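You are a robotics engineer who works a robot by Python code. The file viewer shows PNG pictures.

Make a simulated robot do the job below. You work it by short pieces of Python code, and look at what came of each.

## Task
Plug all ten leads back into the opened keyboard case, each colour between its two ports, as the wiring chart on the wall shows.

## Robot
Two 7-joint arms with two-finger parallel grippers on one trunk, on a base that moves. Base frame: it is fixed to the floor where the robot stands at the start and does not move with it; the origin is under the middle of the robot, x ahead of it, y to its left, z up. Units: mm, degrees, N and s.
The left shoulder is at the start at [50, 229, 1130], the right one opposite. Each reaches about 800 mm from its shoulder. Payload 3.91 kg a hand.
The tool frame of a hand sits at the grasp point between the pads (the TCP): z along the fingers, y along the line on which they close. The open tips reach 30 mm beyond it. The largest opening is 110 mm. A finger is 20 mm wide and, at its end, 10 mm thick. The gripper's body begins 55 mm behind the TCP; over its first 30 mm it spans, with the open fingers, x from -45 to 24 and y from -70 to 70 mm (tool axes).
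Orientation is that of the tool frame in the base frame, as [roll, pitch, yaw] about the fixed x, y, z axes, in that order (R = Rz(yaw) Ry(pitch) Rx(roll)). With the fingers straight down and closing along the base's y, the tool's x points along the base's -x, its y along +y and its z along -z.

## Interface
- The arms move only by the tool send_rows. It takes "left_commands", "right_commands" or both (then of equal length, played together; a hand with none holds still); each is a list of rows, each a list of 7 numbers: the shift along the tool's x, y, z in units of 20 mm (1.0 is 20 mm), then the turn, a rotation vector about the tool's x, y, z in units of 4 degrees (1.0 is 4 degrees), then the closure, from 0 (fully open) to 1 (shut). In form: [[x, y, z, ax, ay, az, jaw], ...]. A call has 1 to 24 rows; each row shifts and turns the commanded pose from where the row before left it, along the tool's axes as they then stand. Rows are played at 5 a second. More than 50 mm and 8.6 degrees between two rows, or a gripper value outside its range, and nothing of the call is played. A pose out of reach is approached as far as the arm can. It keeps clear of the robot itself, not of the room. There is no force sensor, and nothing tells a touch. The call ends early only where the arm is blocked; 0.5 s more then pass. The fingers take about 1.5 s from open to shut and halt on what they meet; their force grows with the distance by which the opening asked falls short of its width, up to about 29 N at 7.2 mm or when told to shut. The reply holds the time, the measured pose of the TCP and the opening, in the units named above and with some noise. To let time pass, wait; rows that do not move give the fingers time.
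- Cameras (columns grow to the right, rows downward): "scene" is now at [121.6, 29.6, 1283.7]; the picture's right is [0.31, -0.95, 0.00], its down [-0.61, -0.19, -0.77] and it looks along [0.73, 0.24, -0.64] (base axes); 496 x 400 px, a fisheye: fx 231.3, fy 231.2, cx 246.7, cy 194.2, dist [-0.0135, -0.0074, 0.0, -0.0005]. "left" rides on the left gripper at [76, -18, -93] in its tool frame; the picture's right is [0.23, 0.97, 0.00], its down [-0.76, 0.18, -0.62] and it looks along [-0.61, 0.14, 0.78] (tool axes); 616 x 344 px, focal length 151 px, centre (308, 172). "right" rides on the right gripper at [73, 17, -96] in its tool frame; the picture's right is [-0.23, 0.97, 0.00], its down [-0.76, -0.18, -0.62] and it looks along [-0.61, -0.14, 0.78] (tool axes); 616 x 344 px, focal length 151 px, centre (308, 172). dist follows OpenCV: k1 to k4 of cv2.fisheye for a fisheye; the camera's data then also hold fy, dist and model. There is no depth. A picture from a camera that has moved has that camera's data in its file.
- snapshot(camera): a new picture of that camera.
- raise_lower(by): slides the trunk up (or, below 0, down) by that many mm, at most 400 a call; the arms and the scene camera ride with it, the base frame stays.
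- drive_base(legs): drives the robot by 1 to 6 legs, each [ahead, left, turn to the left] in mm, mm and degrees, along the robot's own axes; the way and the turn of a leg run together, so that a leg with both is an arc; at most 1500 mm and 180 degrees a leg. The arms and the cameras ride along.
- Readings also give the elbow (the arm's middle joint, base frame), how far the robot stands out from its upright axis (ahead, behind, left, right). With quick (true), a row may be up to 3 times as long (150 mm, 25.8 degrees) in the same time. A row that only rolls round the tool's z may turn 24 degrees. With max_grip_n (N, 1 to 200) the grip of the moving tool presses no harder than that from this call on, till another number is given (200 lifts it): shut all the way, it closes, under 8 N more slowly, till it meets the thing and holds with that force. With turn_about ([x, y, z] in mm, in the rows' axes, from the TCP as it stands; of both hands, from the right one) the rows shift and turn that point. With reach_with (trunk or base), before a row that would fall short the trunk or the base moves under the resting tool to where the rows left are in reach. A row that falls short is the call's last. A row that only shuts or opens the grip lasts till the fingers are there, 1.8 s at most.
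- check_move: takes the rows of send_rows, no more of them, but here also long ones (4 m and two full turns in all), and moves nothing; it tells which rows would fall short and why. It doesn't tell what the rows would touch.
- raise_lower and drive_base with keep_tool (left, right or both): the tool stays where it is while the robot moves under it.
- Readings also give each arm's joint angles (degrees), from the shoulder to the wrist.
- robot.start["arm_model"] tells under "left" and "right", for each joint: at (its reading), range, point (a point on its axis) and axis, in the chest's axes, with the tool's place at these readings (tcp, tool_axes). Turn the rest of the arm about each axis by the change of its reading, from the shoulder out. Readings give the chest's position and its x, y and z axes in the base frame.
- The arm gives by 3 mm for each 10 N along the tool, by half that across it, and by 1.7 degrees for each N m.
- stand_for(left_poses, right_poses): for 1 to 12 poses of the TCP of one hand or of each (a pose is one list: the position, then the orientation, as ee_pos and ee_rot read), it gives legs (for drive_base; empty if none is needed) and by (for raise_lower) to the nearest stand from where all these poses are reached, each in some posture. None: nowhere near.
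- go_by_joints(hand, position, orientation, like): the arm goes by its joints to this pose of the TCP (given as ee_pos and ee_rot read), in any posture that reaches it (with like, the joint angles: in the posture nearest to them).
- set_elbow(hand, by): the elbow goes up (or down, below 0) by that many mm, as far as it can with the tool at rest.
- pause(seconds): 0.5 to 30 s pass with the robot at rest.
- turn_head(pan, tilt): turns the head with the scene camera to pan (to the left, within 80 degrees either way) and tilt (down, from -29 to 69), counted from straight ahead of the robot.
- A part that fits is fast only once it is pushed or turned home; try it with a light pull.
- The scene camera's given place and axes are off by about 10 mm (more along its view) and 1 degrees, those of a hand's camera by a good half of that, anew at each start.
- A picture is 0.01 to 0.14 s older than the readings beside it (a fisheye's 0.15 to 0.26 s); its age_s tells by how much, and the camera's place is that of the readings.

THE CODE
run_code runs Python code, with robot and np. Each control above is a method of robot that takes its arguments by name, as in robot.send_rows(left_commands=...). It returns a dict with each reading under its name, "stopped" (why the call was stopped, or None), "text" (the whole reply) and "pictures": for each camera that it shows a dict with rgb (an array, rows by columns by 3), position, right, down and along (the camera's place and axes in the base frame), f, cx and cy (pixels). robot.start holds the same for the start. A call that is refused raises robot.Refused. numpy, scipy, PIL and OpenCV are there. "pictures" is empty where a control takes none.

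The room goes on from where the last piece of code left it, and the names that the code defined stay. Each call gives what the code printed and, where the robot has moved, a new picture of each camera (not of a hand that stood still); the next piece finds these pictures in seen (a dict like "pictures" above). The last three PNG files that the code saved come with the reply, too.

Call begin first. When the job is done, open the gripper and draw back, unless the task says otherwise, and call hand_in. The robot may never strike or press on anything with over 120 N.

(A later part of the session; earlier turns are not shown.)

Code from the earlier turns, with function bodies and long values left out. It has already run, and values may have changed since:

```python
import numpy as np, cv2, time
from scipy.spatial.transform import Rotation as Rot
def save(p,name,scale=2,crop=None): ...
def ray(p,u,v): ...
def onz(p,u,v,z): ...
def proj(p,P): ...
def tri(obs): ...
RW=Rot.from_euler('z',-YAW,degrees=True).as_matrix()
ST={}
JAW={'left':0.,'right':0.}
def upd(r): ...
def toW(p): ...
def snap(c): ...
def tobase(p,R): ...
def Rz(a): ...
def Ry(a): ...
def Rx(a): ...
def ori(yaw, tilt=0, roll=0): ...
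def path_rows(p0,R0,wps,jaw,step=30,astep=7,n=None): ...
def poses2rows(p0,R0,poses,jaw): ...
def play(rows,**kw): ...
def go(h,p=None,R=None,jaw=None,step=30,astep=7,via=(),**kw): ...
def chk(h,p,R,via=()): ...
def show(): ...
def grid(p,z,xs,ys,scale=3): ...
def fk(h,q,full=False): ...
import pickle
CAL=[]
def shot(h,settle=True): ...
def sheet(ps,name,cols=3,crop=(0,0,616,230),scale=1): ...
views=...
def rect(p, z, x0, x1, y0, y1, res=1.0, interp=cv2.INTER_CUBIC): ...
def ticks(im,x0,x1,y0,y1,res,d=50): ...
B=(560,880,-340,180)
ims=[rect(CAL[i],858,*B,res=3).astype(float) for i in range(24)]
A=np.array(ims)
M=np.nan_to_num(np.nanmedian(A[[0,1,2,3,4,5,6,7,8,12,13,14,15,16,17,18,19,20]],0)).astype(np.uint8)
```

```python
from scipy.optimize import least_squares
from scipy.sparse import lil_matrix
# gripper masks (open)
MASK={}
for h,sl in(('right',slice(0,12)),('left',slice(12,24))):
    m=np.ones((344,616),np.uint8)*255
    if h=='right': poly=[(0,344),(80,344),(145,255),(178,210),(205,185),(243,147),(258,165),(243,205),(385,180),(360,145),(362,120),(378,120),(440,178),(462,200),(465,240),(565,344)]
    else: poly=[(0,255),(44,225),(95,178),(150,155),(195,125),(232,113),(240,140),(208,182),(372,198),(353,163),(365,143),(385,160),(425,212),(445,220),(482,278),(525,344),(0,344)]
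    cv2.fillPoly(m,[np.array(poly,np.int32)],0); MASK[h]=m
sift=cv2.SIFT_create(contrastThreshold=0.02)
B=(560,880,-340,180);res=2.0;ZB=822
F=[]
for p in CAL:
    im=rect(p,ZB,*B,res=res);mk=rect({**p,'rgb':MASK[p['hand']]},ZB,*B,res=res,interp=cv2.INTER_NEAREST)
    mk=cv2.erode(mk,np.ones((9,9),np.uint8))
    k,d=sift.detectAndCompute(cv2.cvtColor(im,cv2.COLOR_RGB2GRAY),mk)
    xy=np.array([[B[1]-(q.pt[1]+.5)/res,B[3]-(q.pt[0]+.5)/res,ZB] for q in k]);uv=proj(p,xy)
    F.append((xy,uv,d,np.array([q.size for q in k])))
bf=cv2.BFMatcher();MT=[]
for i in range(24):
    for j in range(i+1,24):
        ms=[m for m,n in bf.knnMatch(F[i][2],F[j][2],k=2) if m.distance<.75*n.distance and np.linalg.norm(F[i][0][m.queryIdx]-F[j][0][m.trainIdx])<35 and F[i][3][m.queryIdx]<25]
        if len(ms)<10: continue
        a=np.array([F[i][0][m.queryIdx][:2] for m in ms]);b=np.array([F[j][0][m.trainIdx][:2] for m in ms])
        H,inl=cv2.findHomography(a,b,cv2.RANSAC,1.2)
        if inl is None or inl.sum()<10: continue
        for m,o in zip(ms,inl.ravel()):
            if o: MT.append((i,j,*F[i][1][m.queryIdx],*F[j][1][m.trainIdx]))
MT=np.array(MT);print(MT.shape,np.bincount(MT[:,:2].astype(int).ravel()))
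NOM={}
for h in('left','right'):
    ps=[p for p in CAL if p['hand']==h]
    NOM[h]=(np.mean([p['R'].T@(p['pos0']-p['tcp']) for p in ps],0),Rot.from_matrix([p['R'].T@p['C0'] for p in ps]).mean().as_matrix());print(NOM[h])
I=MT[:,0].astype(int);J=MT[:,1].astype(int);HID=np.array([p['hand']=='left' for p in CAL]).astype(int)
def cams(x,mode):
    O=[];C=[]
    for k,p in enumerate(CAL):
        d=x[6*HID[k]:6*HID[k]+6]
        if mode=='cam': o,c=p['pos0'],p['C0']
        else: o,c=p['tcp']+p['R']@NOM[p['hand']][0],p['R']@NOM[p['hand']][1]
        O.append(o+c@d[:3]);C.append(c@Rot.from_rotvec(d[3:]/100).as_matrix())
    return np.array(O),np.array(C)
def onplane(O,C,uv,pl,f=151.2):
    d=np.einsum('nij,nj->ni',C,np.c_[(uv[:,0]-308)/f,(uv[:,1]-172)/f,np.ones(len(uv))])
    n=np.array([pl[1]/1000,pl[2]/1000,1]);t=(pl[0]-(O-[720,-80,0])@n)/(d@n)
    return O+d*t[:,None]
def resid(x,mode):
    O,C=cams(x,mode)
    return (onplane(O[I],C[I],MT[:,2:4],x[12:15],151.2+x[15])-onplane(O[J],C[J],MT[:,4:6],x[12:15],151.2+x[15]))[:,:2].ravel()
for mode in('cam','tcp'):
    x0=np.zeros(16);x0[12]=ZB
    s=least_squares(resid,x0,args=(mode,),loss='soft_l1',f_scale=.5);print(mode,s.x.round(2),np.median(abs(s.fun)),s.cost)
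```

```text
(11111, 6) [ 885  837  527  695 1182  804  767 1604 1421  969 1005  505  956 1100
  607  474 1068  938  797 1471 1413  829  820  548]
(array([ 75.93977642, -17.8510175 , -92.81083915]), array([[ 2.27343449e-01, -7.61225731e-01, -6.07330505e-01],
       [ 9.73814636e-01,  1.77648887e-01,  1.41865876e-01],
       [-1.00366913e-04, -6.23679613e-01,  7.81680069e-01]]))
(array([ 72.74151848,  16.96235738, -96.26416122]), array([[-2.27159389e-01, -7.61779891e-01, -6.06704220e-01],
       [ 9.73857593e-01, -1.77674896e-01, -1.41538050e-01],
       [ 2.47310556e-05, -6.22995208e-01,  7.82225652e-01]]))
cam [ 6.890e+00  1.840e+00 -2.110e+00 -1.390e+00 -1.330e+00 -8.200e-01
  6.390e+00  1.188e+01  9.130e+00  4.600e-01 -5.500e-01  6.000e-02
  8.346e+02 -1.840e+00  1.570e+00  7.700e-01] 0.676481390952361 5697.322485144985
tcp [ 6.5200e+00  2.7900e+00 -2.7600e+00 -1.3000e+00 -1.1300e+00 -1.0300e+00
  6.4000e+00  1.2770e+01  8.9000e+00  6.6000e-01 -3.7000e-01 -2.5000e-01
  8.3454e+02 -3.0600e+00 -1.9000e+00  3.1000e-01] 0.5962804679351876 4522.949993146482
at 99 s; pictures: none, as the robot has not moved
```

```python
xs=s.x.copy()
O0,C0=cams(xs,'tcp')
def cams2(x):
    d=x[:144].reshape(24,6)
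    return O0+d[:,:3],Rot.from_rotvec(d[:,3:]/100).as_matrix()@C0
def resid2(x,f0=151.2):
    O,C=cams2(x);pl=[xs[12],0,0]
    a=onplane(O[I],C[I],MT[:,2:4],pl,f0+x[144]);b=onplane(O[J],C[J],MT[:,4:6],pl,f0+x[144])
    return np.r_[(a-b)[:,:2].ravel(),x[:144]*.3, (x[:144].reshape(24,6)[:,2].mean())*100]
s2=least_squares(resid2,np.zeros(145),loss='soft_l1',f_scale=.3,max_nfev=25);print(np.median(abs(s2.fun)),s2.x[144])
OT,CT=cams2(s2.x)
print(s2.x[:144].reshape(24,6).round(2))
for mode in('tcp','cam','fk'):
  for h in('right','left'):
    idx=[k for k in range(24) if CAL[k]['hand']==h]
    def base(p):
        if mode=='tcp': return p['tcp'],p['R']
        if mode=='cam':
            R=p['C0']@NOM[h][1].T; return p['pos0']-R@NOM[h][0],R
        P,R=fk(h,p['q']);return P+p['chest'],R
    def rr(x):
        out=[]
        for k in idx:
            P,R=base(CAL[k]);Rw=Rot.from_rotvec(x[9:12]/100).as_matrix();c0=np.array([720,-80,835])
            o=Rw@(P+R@(NOM[h][0]+x[:3])-c0)*(1+x[12]/100)+c0+x[6:9];c=Rw@R@Rot.from_rotvec(x[3:6]/100).as_matrix()@NOM[h][1]
            out.append(np.r_[OT[k]-o,np.degrees(Rot.from_matrix(CT[k]@c.T).as_rotvec())*3])
        return np.ravel(out)
    q=least_squares(rr,np.zeros(13));e=q.fun.reshape(-1,6);e[:,3:]/=3
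    print(mode,h,q.x.round(2).tolist(),e.std(0).round(2))
```

```text
0.16641608932775398 0.5372742238825795
[[-0.94  0.28 -0.78  0.28 -0.08 -0.35]
 [-0.67  0.01  0.5   0.62  0.15 -0.01]
 [ 0.04 -0.92  0.36  0.49  0.03  0.16]
 [ 0.97  0.13 -0.66  0.27  0.1  -0.06]
 [ 0.49  0.07  0.52  0.27 -0.02 -0.01]
 [ 0.23  1.44  0.24  0.14 -0.09  0.07]
 [ 0.89 -0.94  1.39  0.57 -0.18 -0.05]
 [-0.99 -0.03 -0.82  0.3  -0.18 -0.07]
 [ 0.15  0.52 -0.23  0.1  -0.12 -0.13]
 [ 0.64  0.37  0.05  0.11  0.23 -0.04]
 [ 1.09  0.44 -0.24  0.1   0.13  0.11]
 [ 0.81 -0.02 -0.17  0.02  0.24  0.06]
 [-0.    1.01  0.75  0.24 -0.03 -0.31]
 [-1.18 -0.16 -0.2   0.27 -0.69 -0.05]
 [-0.66  1.14 -0.69  0.2  -0.43  0.02]
 [-0.63 -0.12  0.49  0.35 -0.38  0.01]
 [ 0.42 -1.19 -0.01  0.39 -0.3   0.16]
 [-0.45 -1.15  0.55  0.36 -0.33  0.  ]
 [-1.06 -1.9   0.12  0.78 -0.29  0.03]
 [-0.34 -2.17  0.6   0.86 -0.17  0.15]
 [ 0.7  -0.24 -0.45  0.44  0.33  0.06]
 [-0.13  0.56  0.31  0.12  0.17 -0.03]
 [ 0.68  0.19 -1.26 -0.11 -0.09 -0.26]
 [-0.26  0.74 -0.39  0.08 -0.19  0.29]]
tcp right [-1.61, 6.13, -6.61, 1.64, -0.83, 0.1, 0.26, 0.8, -0.77, 0.28, -0.03, 0.15, -0.82] [0.51 0.41 0.54 0.08 0.05 0.07]
tcp left [-12.89, 10.14, -0.32, 0.69, 0.25, 0.07, 0.21, 0.44, 0.43, 0.33, -0.14, 0.03, 0.09] [0.63 0.6  0.5  0.08 0.09 0.09]
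cam right [-2.04, 6.22, -4.13, 1.62, -0.84, 0.31, -0.04, -0.0, -0.72, 0.17, 0.04, 0.38, 0.24] [0.49 0.65 0.45 0.07 0.04 0.07]
cam left [-12.68, 10.18, 2.3, 0.7, 0.24, 0.44, -0.12, 0.97, 3.52, 0.29, -0.08, 0.4, -0.13] [0.51 0.56 0.53 0.06 0.11 0.07]
fk right [-1.92, 6.35, -2.26, 1.61, -0.84, 0.21, -0.35, 0.56, 0.25, 0.24, -0.01, 0.32, 0.22] [0.54 0.42 0.57 0.07 0.08 0.04]
fk left [-12.68, 10.4, 0.75, 0.68, 0.25, 0.14, -0.05, 0.39, 0.79, 0.27, -0.09, 0.1, 0.29] [0.53 0.49 0.54 0.05 0.08 0.06]
at 99 s; pictures: none, as the robot has not moved
```

```python
FCAM=151.2
def toolpose(p):
    h=p['hand']
    R2=p['C0']@NOM[h][1].T;P2=p['pos0']-R2@NOM[h][0]
    P3,R3=fk(h,p['q']);P3=P3+p['chest']
    return [(p['tcp'],p['R']),(P2,R2),(P3,R3)]
def fit(w):
    def rr(x):
        out=[]
        for k,p in enumerate(CAL):
            h=p['hand'];T=toolpose(p);P=sum(a*t[0] for a,t in zip(w,T));R=Rot.from_matrix([t[1] for t in T]).mean(w).as_matrix()
            d=x[6*HID[k]:6*HID[k]+6];Rw=Rot.from_rotvec(x[15:18]/100).as_matrix();c0=np.array([720,-80,835])
            o=Rw@(P+R@(NOM[h][0]+d[:3])-c0)+c0+x[12:15];c=Rw@R@Rot.from_rotvec(d[3:]/100).as_matrix()@NOM[h][1]
            out.append(np.r_[(OT[k]-c0)*(1+x[18]/100)+c0-o,np.degrees(Rot.from_matrix(CT[k]@c.T).as_rotvec())*4])
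        return np.ravel(out)
    q=least_squares(rr,np.zeros(19));e=q.fun.reshape(-1,6);e[:,3:]/=4
    print(w,q.x.round(2).tolist(),e.std(0).round(2));return q.x
for w in[(1,0,0),(0,1,0),(0,0,1),(.5,.5,0),(.5,0,.5),(0,.5,.5),(1/3,1/3,1/3)]: xq=fit(w)
MNT={h:(NOM[h][0]+xq[6*k:6*k+3],Rot.from_rotvec(xq[6*k+3:6*k+6]/100).as_matrix()@NOM[h][1]) for k,h in enumerate(('right','left'))}
def toolcam(h,rgb=None):
    o,C=MNT[h];return dict(position=o,right=C[:,0],down=C[:,1],along=C[:,2],f=FCAM,cx=308.,cy=172.,rgb=rgb)
def drawpts(im,p,P,scale,off=(0,0),col=(255,0,0),r=2):
    for uv in proj(p,P):
        if np.all(np.isfinite(uv)) and abs(uv).max()<3000: cv2.circle(im,tuple(np.round((uv-off+.5)*scale-.5).astype(int)),r,col,-1)
ims=[]
for h,k in(('right',3),('left',15)):
    im=cv2.resize((255*(CAL[k]['rgb'][90:230,160:470]/255.)**.6).astype(np.uint8),None,fx=5,fy=5,interpolation=cv2.INTER_CUBIC)
    drawpts(im,toolcam(h),[[x,y,z] for x in(-10,10) for y in(-55,55) for z in(30,0,-30)],5,(160,90),r=3);ims.append(im)
save(np.vstack(ims),'a.png',1)
```

```text
(1, 0, 0) [-1.72, 6.2, -4.69, 1.65, -0.83, 0.22, -12.68, 10.23, -1.51, 0.7, 0.24, 0.31, 0.21, 0.58, 0.37, 0.29, -0.07, 0.27, 0.47] [0.64 0.6  0.51 0.08 0.08 0.08]
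(0, 1, 0) [-2.04, 6.29, -2.97, 1.65, -0.83, 0.47, -12.97, 10.36, 0.05, 0.7, 0.23, 0.58, -0.03, 0.21, 0.46, 0.23, -0.02, 0.54, -0.26] [0.56 0.73 0.5  0.07 0.09 0.07]
(0, 0, 1) [-1.86, 6.34, -1.79, 1.61, -0.84, 0.14, -12.67, 10.45, 0.56, 0.68, 0.24, 0.28, -0.19, 0.42, 0.72, 0.24, -0.04, 0.25, -0.22] [0.55 0.46 0.56 0.06 0.08 0.05]
(0.5, 0.5, 0) [-1.88, 6.25, -3.83, 1.65, -0.83, 0.34, -12.82, 10.3, -0.73, 0.7, 0.23, 0.45, 0.09, 0.4, 0.41, 0.26, -0.05, 0.4, 0.1] [0.51 0.52 0.39 0.07 0.07 0.07]
(0.5, 0, 0.5) [-1.79, 6.27, -3.24, 1.63, -0.83, 0.18, -12.68, 10.34, -0.48, 0.69, 0.24, 0.3, 0.01, 0.5, 0.55, 0.26, -0.06, 0.26, 0.12] [0.45 0.46 0.39 0.06 0.07 0.06]
(0, 0.5, 0.5) [-1.95, 6.32, -2.38, 1.63, -0.83, 0.31, -12.82, 10.4, 0.3, 0.69, 0.23, 0.43, -0.11, 0.31, 0.59, 0.24, -0.03, 0.39, -0.24] [0.43 0.45 0.34 0.06 0.08 0.05]
(0.3333333333333333, 0.3333333333333333, 0.3333333333333333) [-1.87, 6.28, -3.15, 1.63, -0.83, 0.28, -12.77, 10.35, -0.3, 0.69, 0.24, 0.39, -0.0, 0.4, 0.52, 0.25, -0.04, 0.35, -0.01] [0.42 0.42 0.31 0.06 0.07 0.05]
at 99 s; pictures: a.png
```

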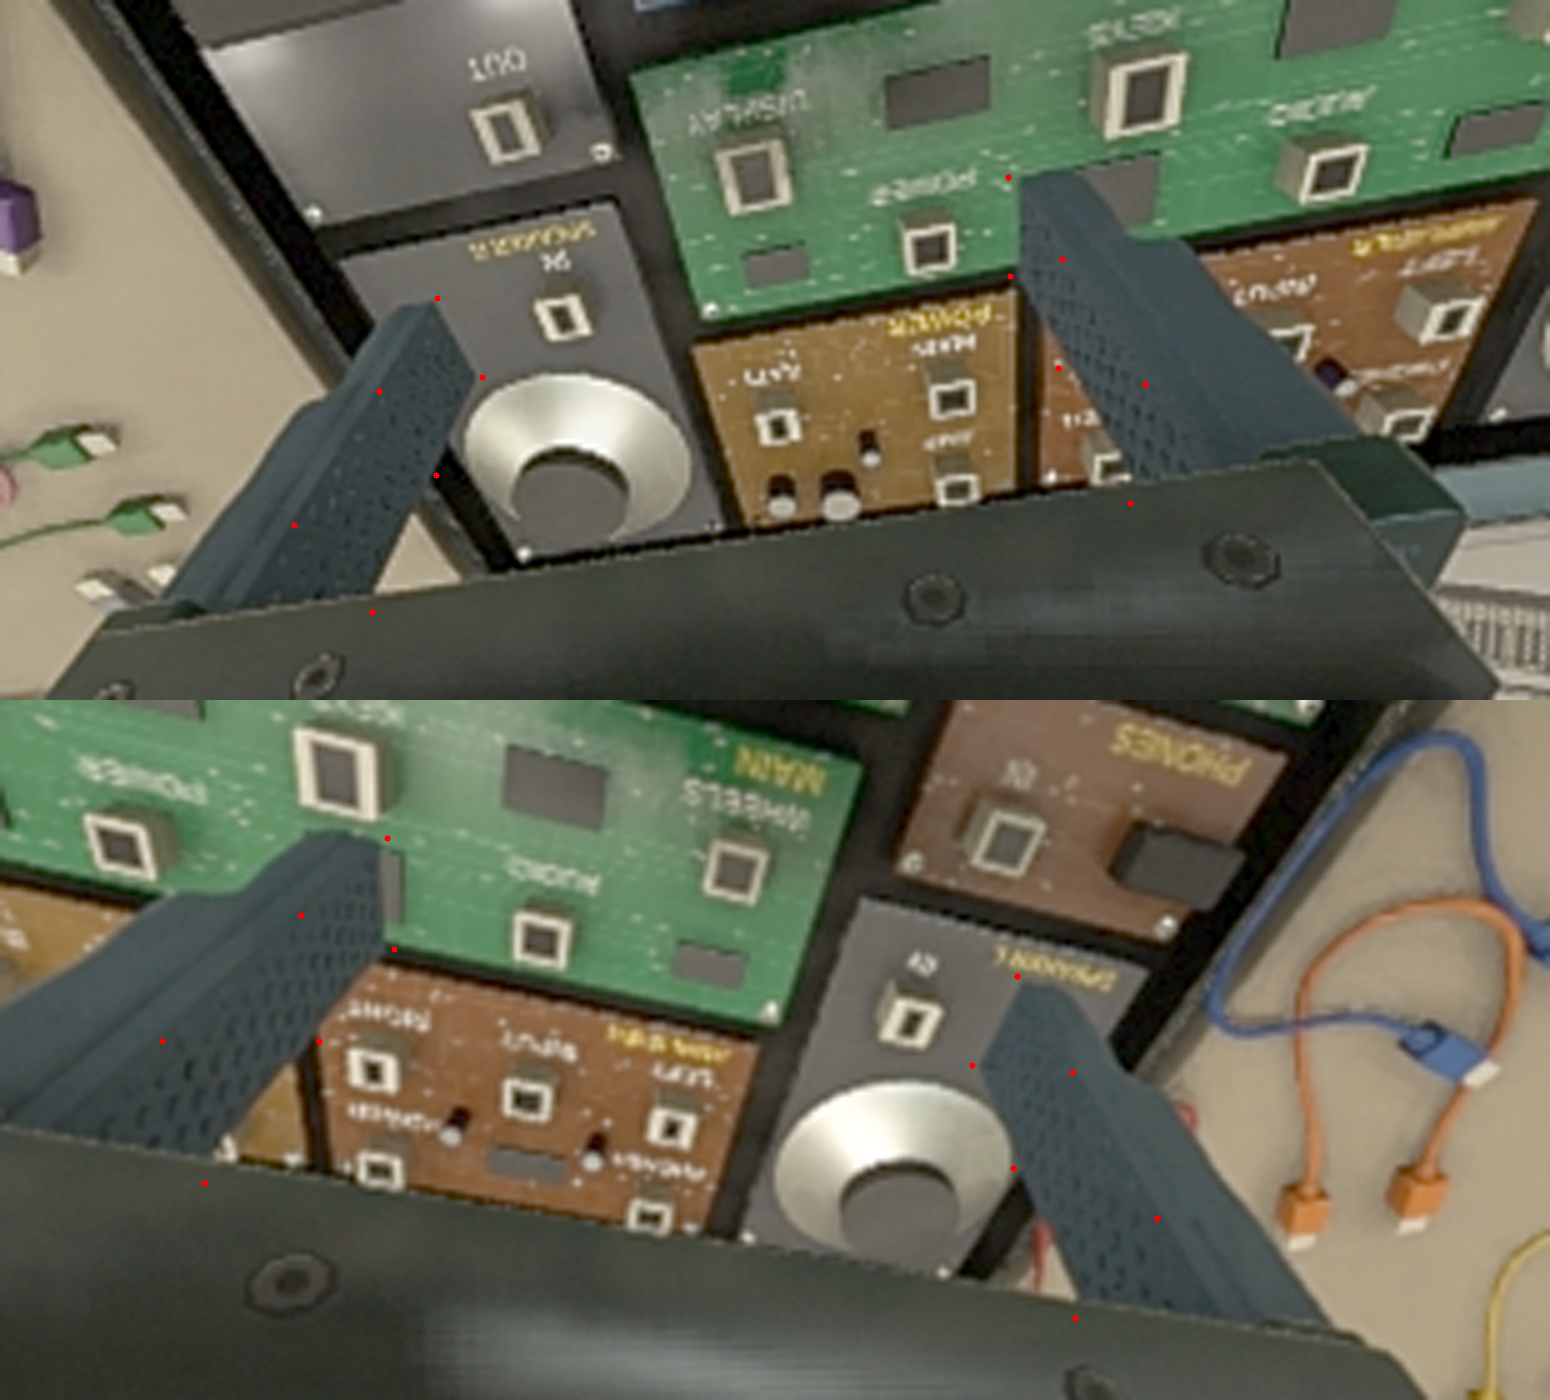

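```python
def setcam(p,o,C):
    p['position']=o;p['right'],p['down'],p['along']=C[:,0],C[:,1],C[:,2];p['f']=FCAM;return p
def fuse(p):
    T=toolpose(p);P=np.mean([t[0] for t in T],0);R=Rot.from_matrix([t[1] for t in T]).mean().as_matrix()
    p['P']=P;p['Rt']=R;o,C=MNT[p['hand']];return setcam(p,P+R@o,R@C)
Rw=Rot.from_rotvec(xq[15:18]/100).as_matrix();c0=np.array([720,-80,835])
for k,p in enumerate(CAL):
    fuse(p); setcam(p,Rw.T@(OT[k]-c0-xq[12:15])+c0,Rw.T@CT[k])
def mosaic(ps,z,B,res):
    A=[]
    for p in ps:
        im=rect(p,z,*B,res=res).astype(np.float32);mk=rect({**p,'rgb':MASK[p['hand']]},z,*B,res=res,interp=cv2.INTER_NEAREST)
        im[mk==0]=np.nan;A.append(im)
    return np.array(A)
import warnings;warnings.filterwarnings('ignore')
good=[CAL[i] for i in[0,1,2,3,4,5,6,7,8,12,13,14,15,16,17,18,19,20]]
for z in range(840,854,2):
    sc=[]
    for (x,y) in[(712,-173),(712,-73),(785,-75),(650,-30)]:
        M=np.nanmean(mosaic(good,z,(x-15,x+15,y-15,y+15),3),0).mean(-1);sc.append(round(float(np.nanmean(np.hypot(*np.gradient(M))**2)),1))
    print(z,sc)
B=(570,860,-320,160)
M=np.nan_to_num(np.nanmedian(mosaic(good,846,B,3.5),0)).astype(np.uint8)
save(ticks(M,*B,3.5),'a.png',1)
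```

```text
840 [17.2, 12.3, 17.6, 13.6]
842 [23.1, 18.2, 21.4, 18.6]
844 [41.6, 34.9, 30.6, 30.2]
846 [67.6, 57.3, 41.7, 43.9]
848 [70.3, 58.6, 45.8, 46.7]
850 [44.3, 35.2, 37.6, 36.4]
852 [24.8, 20.6, 25.3, 26.5]
at 99 s; pictures: a.png
```

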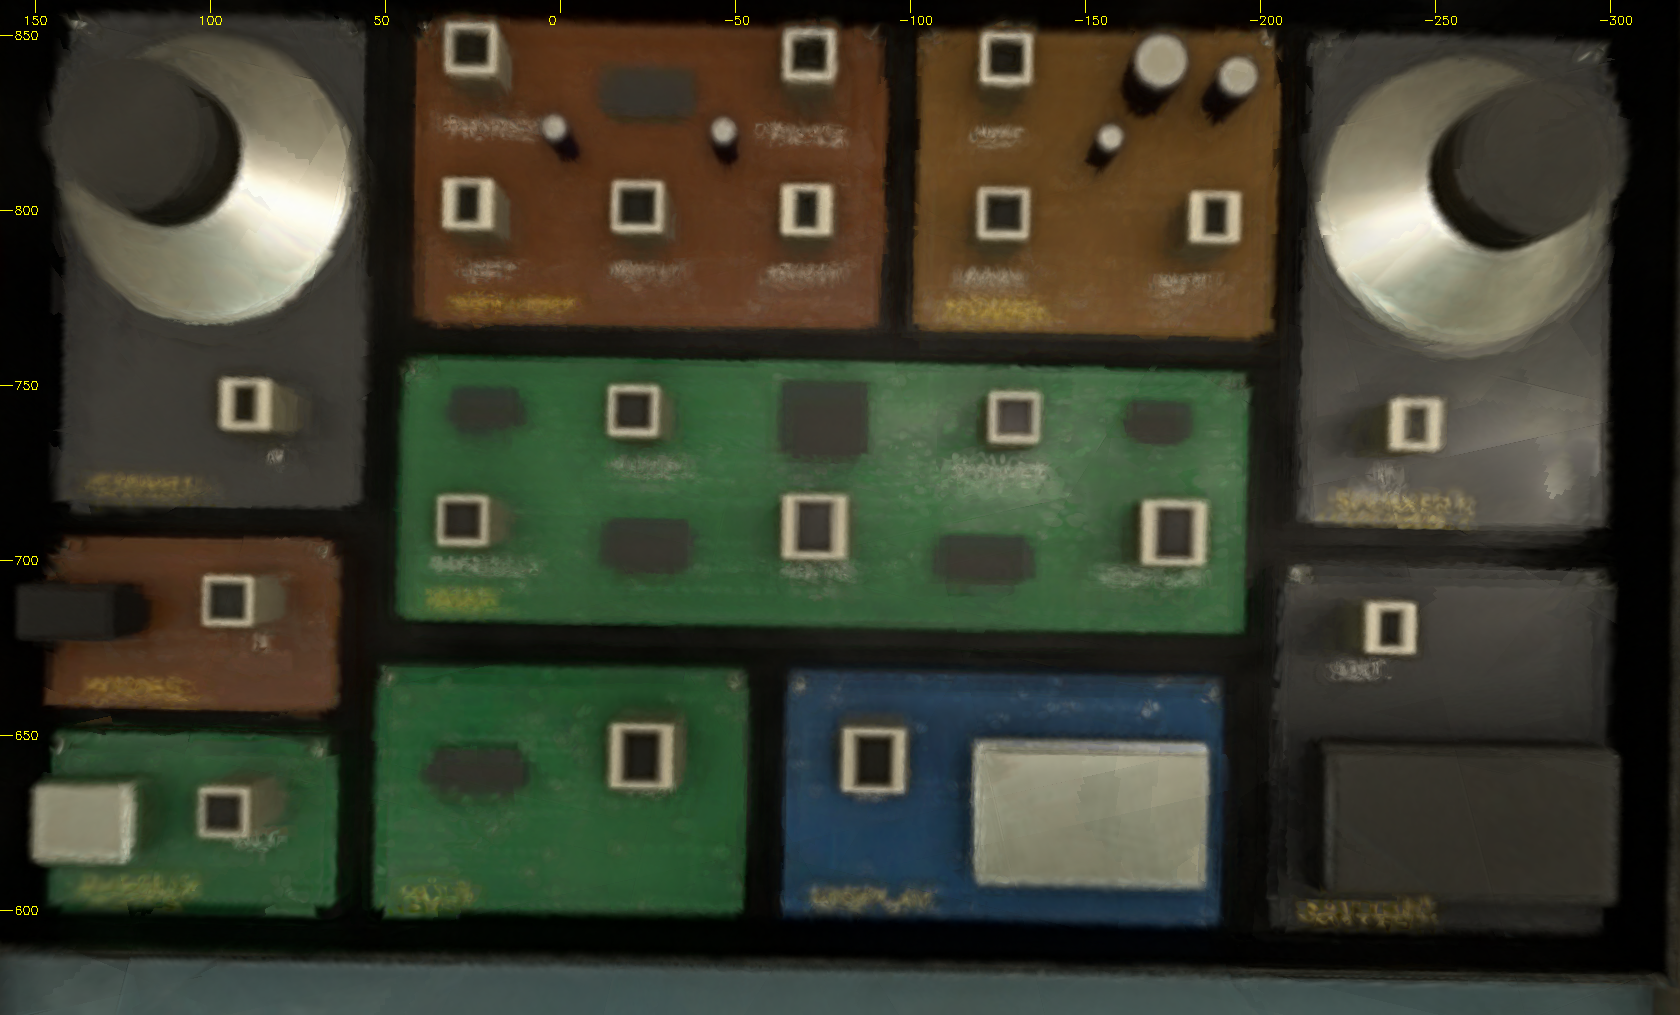

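```python
from scipy.special import erf
px={'amp_phones':(471,47),'amp_power':(810,54),'pow_amp':(1006,58),'amp_left':(468,204),'amp_input':(638,207),'amp_right':(807,210),'pow_main':(1003,213),'pow_batt':(1215,217),'spkL':(245,404),'main_audio':(634,411),'main_power':(1014,418),'spkR':(1415,424),'main_wheels':(463,520),'main_keys':(815,527),'main_display':(1173,533),'phones':(228,600),'batt':(1391,628),'keys':(642,756),'display':(874,760),'wheels':(224,812)}
ZP=847.1
PORT={};HOLE={}
def box(u,h,s): return .5*(erf((u+h)/s)-erf((u-h)/s))
tiles=[]
for n,(u,v) in px.items():
    x=860-v/3.5;y=160-u/3.5
    A=mosaic(CAL,ZP,(x-13,x+13,y-13,y+13),6)
    # weight: near, steep views
    w=np.array([ (np.linalg.norm(np.diff(proj(p,[[x,y,ZP],[x+1,y,ZP]]),axis=0))*np.linalg.norm(np.diff(proj(p,[[x,y,ZP],[x,y+1,ZP]]),axis=0))) for p in CAL]);w=np.nan_to_num(w)
    ok=~np.isnan(A).any((1,2,3));idx=[i for i in np.argsort(-w) if ok[i]][:7]
    M=np.median(A[idx],0);g=M.mean(-1);tiles.append(M.astype(np.uint8))
    X,Y=np.meshgrid(x+13-(np.arange(156)+.5)/6,y+13-(np.arange(156)+.5)/6,indexing='ij')
    big=n in('main_keys','main_display','keys','display')
    def f(q):
        a=np.radians(q[2]);U=(X-q[0])*np.cos(a)+(Y-q[1])*np.sin(a);V=-(X-q[0])*np.sin(a)+(Y-q[1])*np.cos(a)
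        return (q[7]+q[8]*box(U,q[3],q[10])*box(V,q[4],q[10])-q[9]*box(U,q[5],q[10])*box(V,q[6],q[10])-g)[::2,::2].ravel()
    q=least_squares(f,[x,y,-1,9 if big else 7.5,9 if big else 7.5,7 if big else 5,4.5,70,90,130,.8],loss='soft_l1',f_scale=8).x
    PORT[n]=np.array([q[0],q[1],ZP]);HOLE[n]=(2*q[5],2*q[6]);print(n,q[:3].round(2),(2*q[3:7]).round(1),q[10].round(2))
sheet(tiles,'a.png',cols=10,crop=(0,0,156,156))
WIRE={'red':('pow_batt','batt'),'orange':('pow_main','main_power'),'yellow':('amp_power','pow_amp'),'blue':('amp_input','main_audio'),'white':('spkL','amp_left'),'green':('amp_right','spkR'),'pink':('phones','amp_phones'),'gray':('keys','main_keys'),'purple':('display','main_display'),'brown':('wheels','main_wheels')}
for c,(a,b) in WIRE.items(): print(c,np.linalg.norm(PORT[a]-PORT[b]).round())
```

```text
amp_phones [845.42  25.09  -0.94] [14.5 14.5 10.3 10.5] 0.92
amp_power [ 8.435e+02 -7.117e+01 -7.200e-01] [14.9 14.7  9.7 10.2] 1.25
pow_amp [ 842.76 -127.37   -0.95] [14.6 14.6 10.2 10.4] 0.93
amp_left [801.47  25.89  -1.19] [14.3 14.3 10.5  6.6] 0.75
amp_input [800.62 -22.21  -0.91] [14.3 14.4 10.3 10.4] 0.73
amp_right [799.58 -70.48  -0.89] [14.4 14.1 10.2  6.5] 0.95
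pow_main [ 798.79 -126.63   -1.1 ] [14.3 14.2 10.4 10.6] 0.67
pow_batt [ 797.6  -186.71   -1.15] [14.3 14.2 10.4  6.4] 0.75
spkL [743.93  88.95  -1.11] [14.1 14.3 10.4  6.5] 0.96
main_audio [742.24 -21.19  -1.05] [14.2 14.2 10.3 10.3] 0.62
main_power [ 740.54 -129.71   -0.88] [14.2 14.3 10.4 10.3] 0.58
spkR [ 738.4  -243.83   -1.15] [14.4 14.4 10.4  6.4] 0.98
main_wheels [710.99  27.43  -0.85] [14.  14.4 10.5 10.4] 0.68
main_keys [709.36 -72.8   -0.79] [18.3 18.  14.5 10.6] 0.6
main_display [ 707.59 -175.29   -1.19] [18.1 18.  14.4 10.6] 0.83
phones [688.04  93.97  -1.25] [14.1 14.5 10.5 10.3] 0.62
batt [ 680.56 -236.72   -1.18] [14.3 14.2 10.3  6.2] 0.77
keys [643.99 -23.5   -0.97] [18.2 18.1 14.7 10.7] 0.72
display [642.92 -89.57  -0.94] [18.2 18.1 14.4 10.6] 0.72
wheels [628.17  94.64  -0.95] [14.9 15.1  9.7  9.2] 1.07
red 127.0
orange 58.0
yellow 56.0
blue 58.0
white 85.0
green 184.0
pink 172.0
gray 82.0
purple 107.0
brown 107.0
at 99 s; pictures: a.png
```

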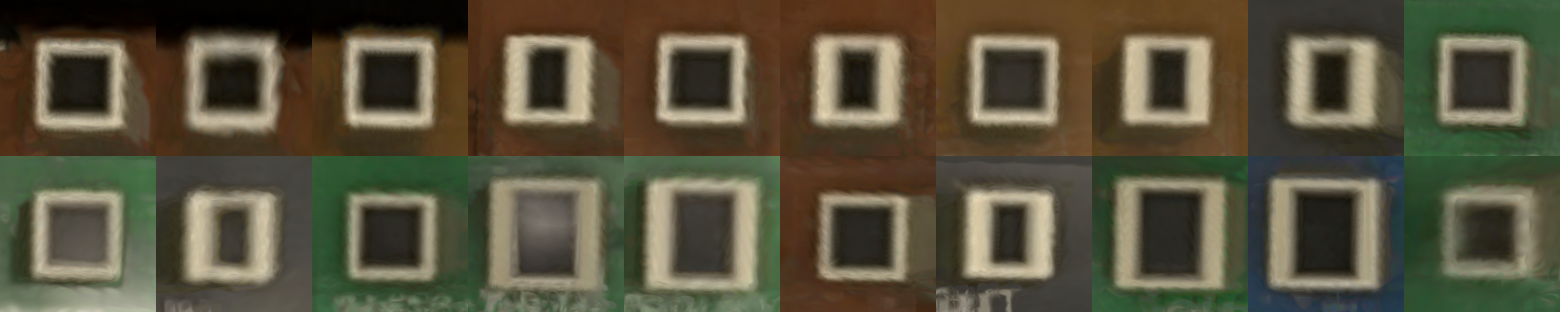

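```python
def look(h,settle=True): return fuse(shot(h,settle))
def go2(L,R,step=30,astep=7,**kw):
    rows={}
    n=max(len(path_rows(*ST[h],[t],JAW[h],step,astep)) for h,t in(('left',L),('right',R)))
    for h,t in(('left',L),('right',R)): rows[h]=path_rows(*ST[h],[t],JAW[h],n=n)
    r=play(rows,**kw)
    for h,t in(('left',L),('right',R)):
        e=ST[h][0]-t[0]; ea=np.degrees(Rot.from_matrix(t[1].T@ST[h][1]).magnitude())
        if np.linalg.norm(e)>4 or ea>1: print(h,'err',e.round(1),round(ea,1))
    return r
SL=[];SR=[]
for (L,R) in [(([600,260,930],ori(160,-10)),([590,-420,930],ori(-160,-10))),(([700,240,930],ori(160,-10)),([700,-440,930],ori(-160,-10))),(([760,200,930],ori(90,-10)),([780,-420,930],ori(-90,-10))),(([620,300,940],ori(90,0)),([700,-500,940],ori(-90,0)))]:
    for h,t in(('left',L),('right',R)):
        c=chk(h,*t)['text']
        if 'every' not in c: print(h,c)
    go2(L,R);SL.append(look('left'));SR.append(look('right',False));print(ST['left_e'].round(),ST['r']['stands out'])
sheet(SL+SR,'a.png',cols=2,scale=1.5)
```

```text
[ 333.  453. 1155.] [463.0, 295.0, 598.0, 599.0]
[ 424.  409. 1190.] [565.0, 295.0, 561.0, 571.0]
[ 493.  358. 1170.] [634.0, 295.0, 506.0, 508.0]
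[ 357.  443. 1160.] [553.0, 295.0, 590.0, 563.0]
at 108 s; pictures: scene, right, left, a.png
```

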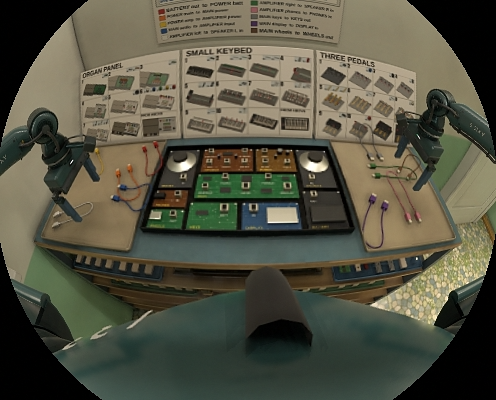

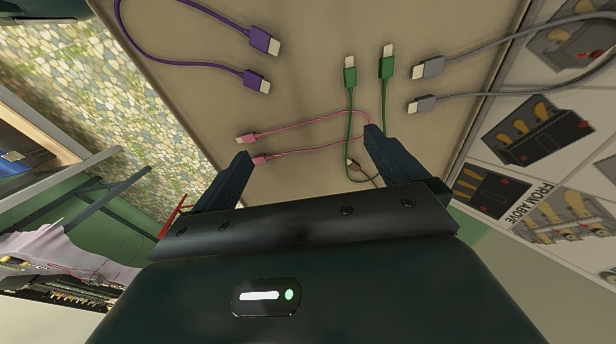

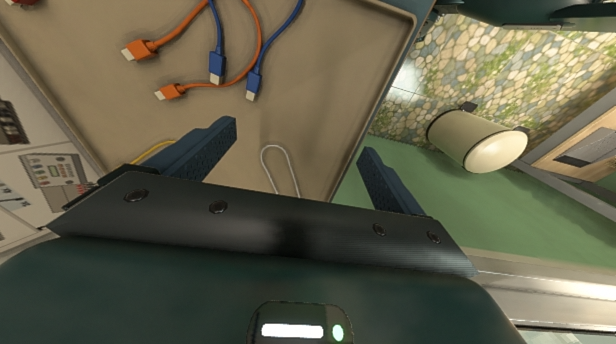

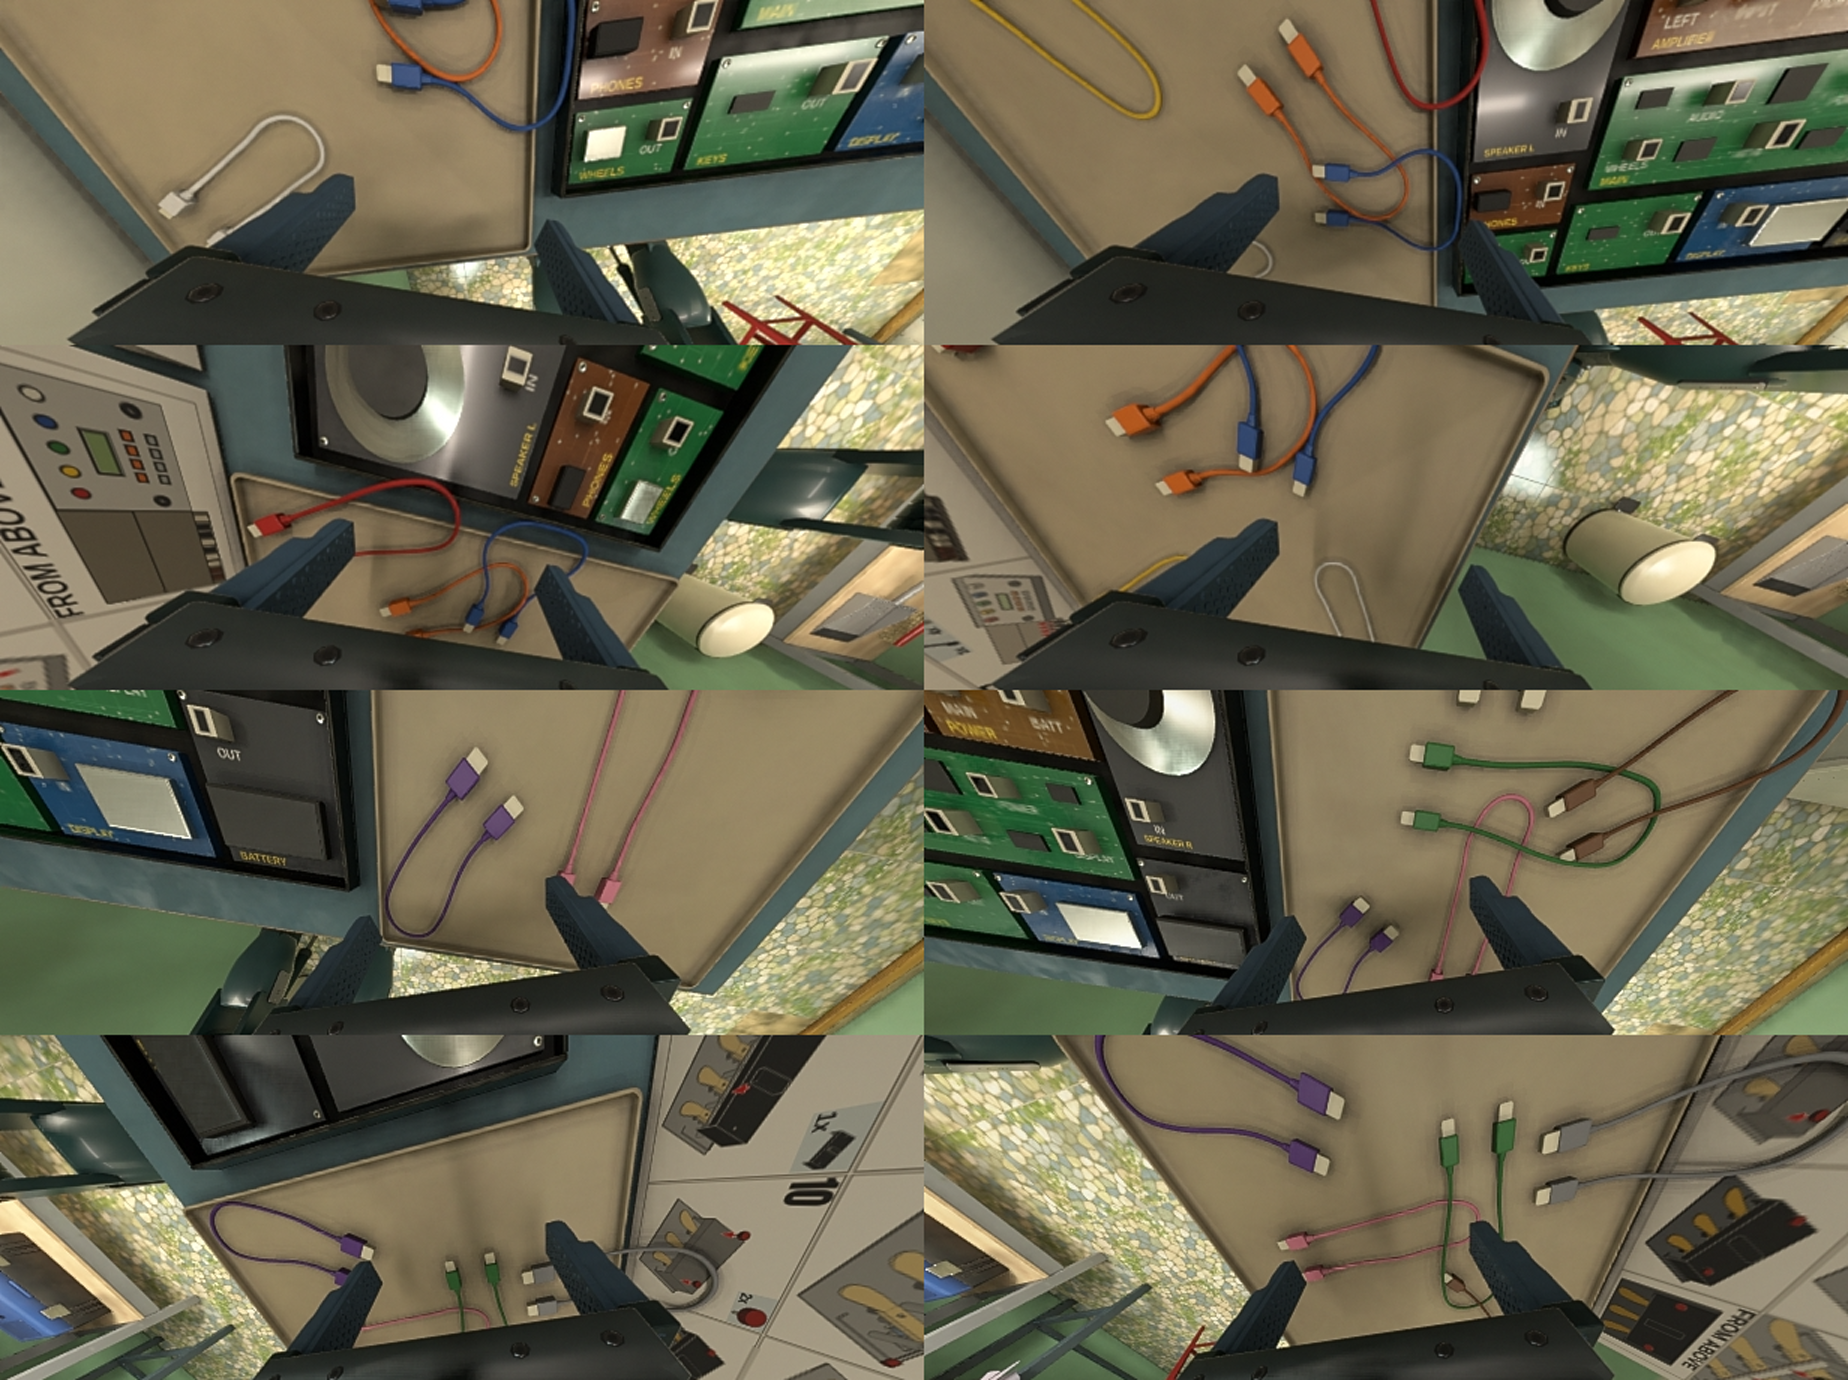

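```python
print(tri([(SR[0],476/1.5,(759-690)/1.5),(SR[1],(1361-924)/1.5,(905-690)/1.5),(SR[2],367/1.5,(1253-1035)/1.5),(SR[3],(1334-924)/1.5,(1105-1035)/1.5)]))
print('tray corner',tri([(SL[0],528/1.5,247/1.5),(SL[2],677/1.5,(580-345)/1.5),(SL[3],(1547-924)/1.5,(372-345)/1.5)]))
print('case corner',tri([(SR[0],357/1.5,(887-690)/1.5),(SR[2],195/1.5,(1167-1035)/1.5)]))
BL=(510,920,150,560);BR=(490,920,-740,-310)
def best(ps,z,B,res):
    out=None
    for p,a in zip(ps,mosaic(ps,z,B,res)):
        if out is None: out=a
        else: out=np.where(np.isnan(out),a,out)
    return np.nan_to_num(out).astype(np.uint8)
scn=snap('scene')
save(ticks(best([SL[1],SL[0],SL[2],CAL[12],CAL[15]],836,BL,2.2),*BL,2.2),'a.png',1)
save(ticks(best([SR[1],SR[0],SR[3],SR[2]],836,BR,2.2),*BR,2.2),'b.png',1)
t=[cv2.resize(SR[3]['rgb'][25:125,230:450],None,fx=7,fy=7,interpolation=cv2.INTER_CUBIC),cv2.resize(SL[3]['rgb'][25:125,100:320],None,fx=7,fy=7,interpolation=cv2.INTER_CUBIC)]
save(np.vstack(t),'c.png',1)
```

```text
(array([ 684.83834369, -416.68504645,  834.99361131]), [array([-0.2, -0.3]), array([-0. , -0.1]), array([-0.5, -0.4]), array([0.5, 1.3])])
tray corner (array([536.72713189, 191.1258585 , 830.51334653]), [array([0.3, 0.4]), array([-0.1, -0.1]), array([-0.9,  0.4])])
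case corner (array([ 580.96476613, -320.93259596,  840.31183537]), [array([-2.8,  0.7]), array([4.1, 2.5])])
at 108 s; pictures: a.png, b.png, c.png
```

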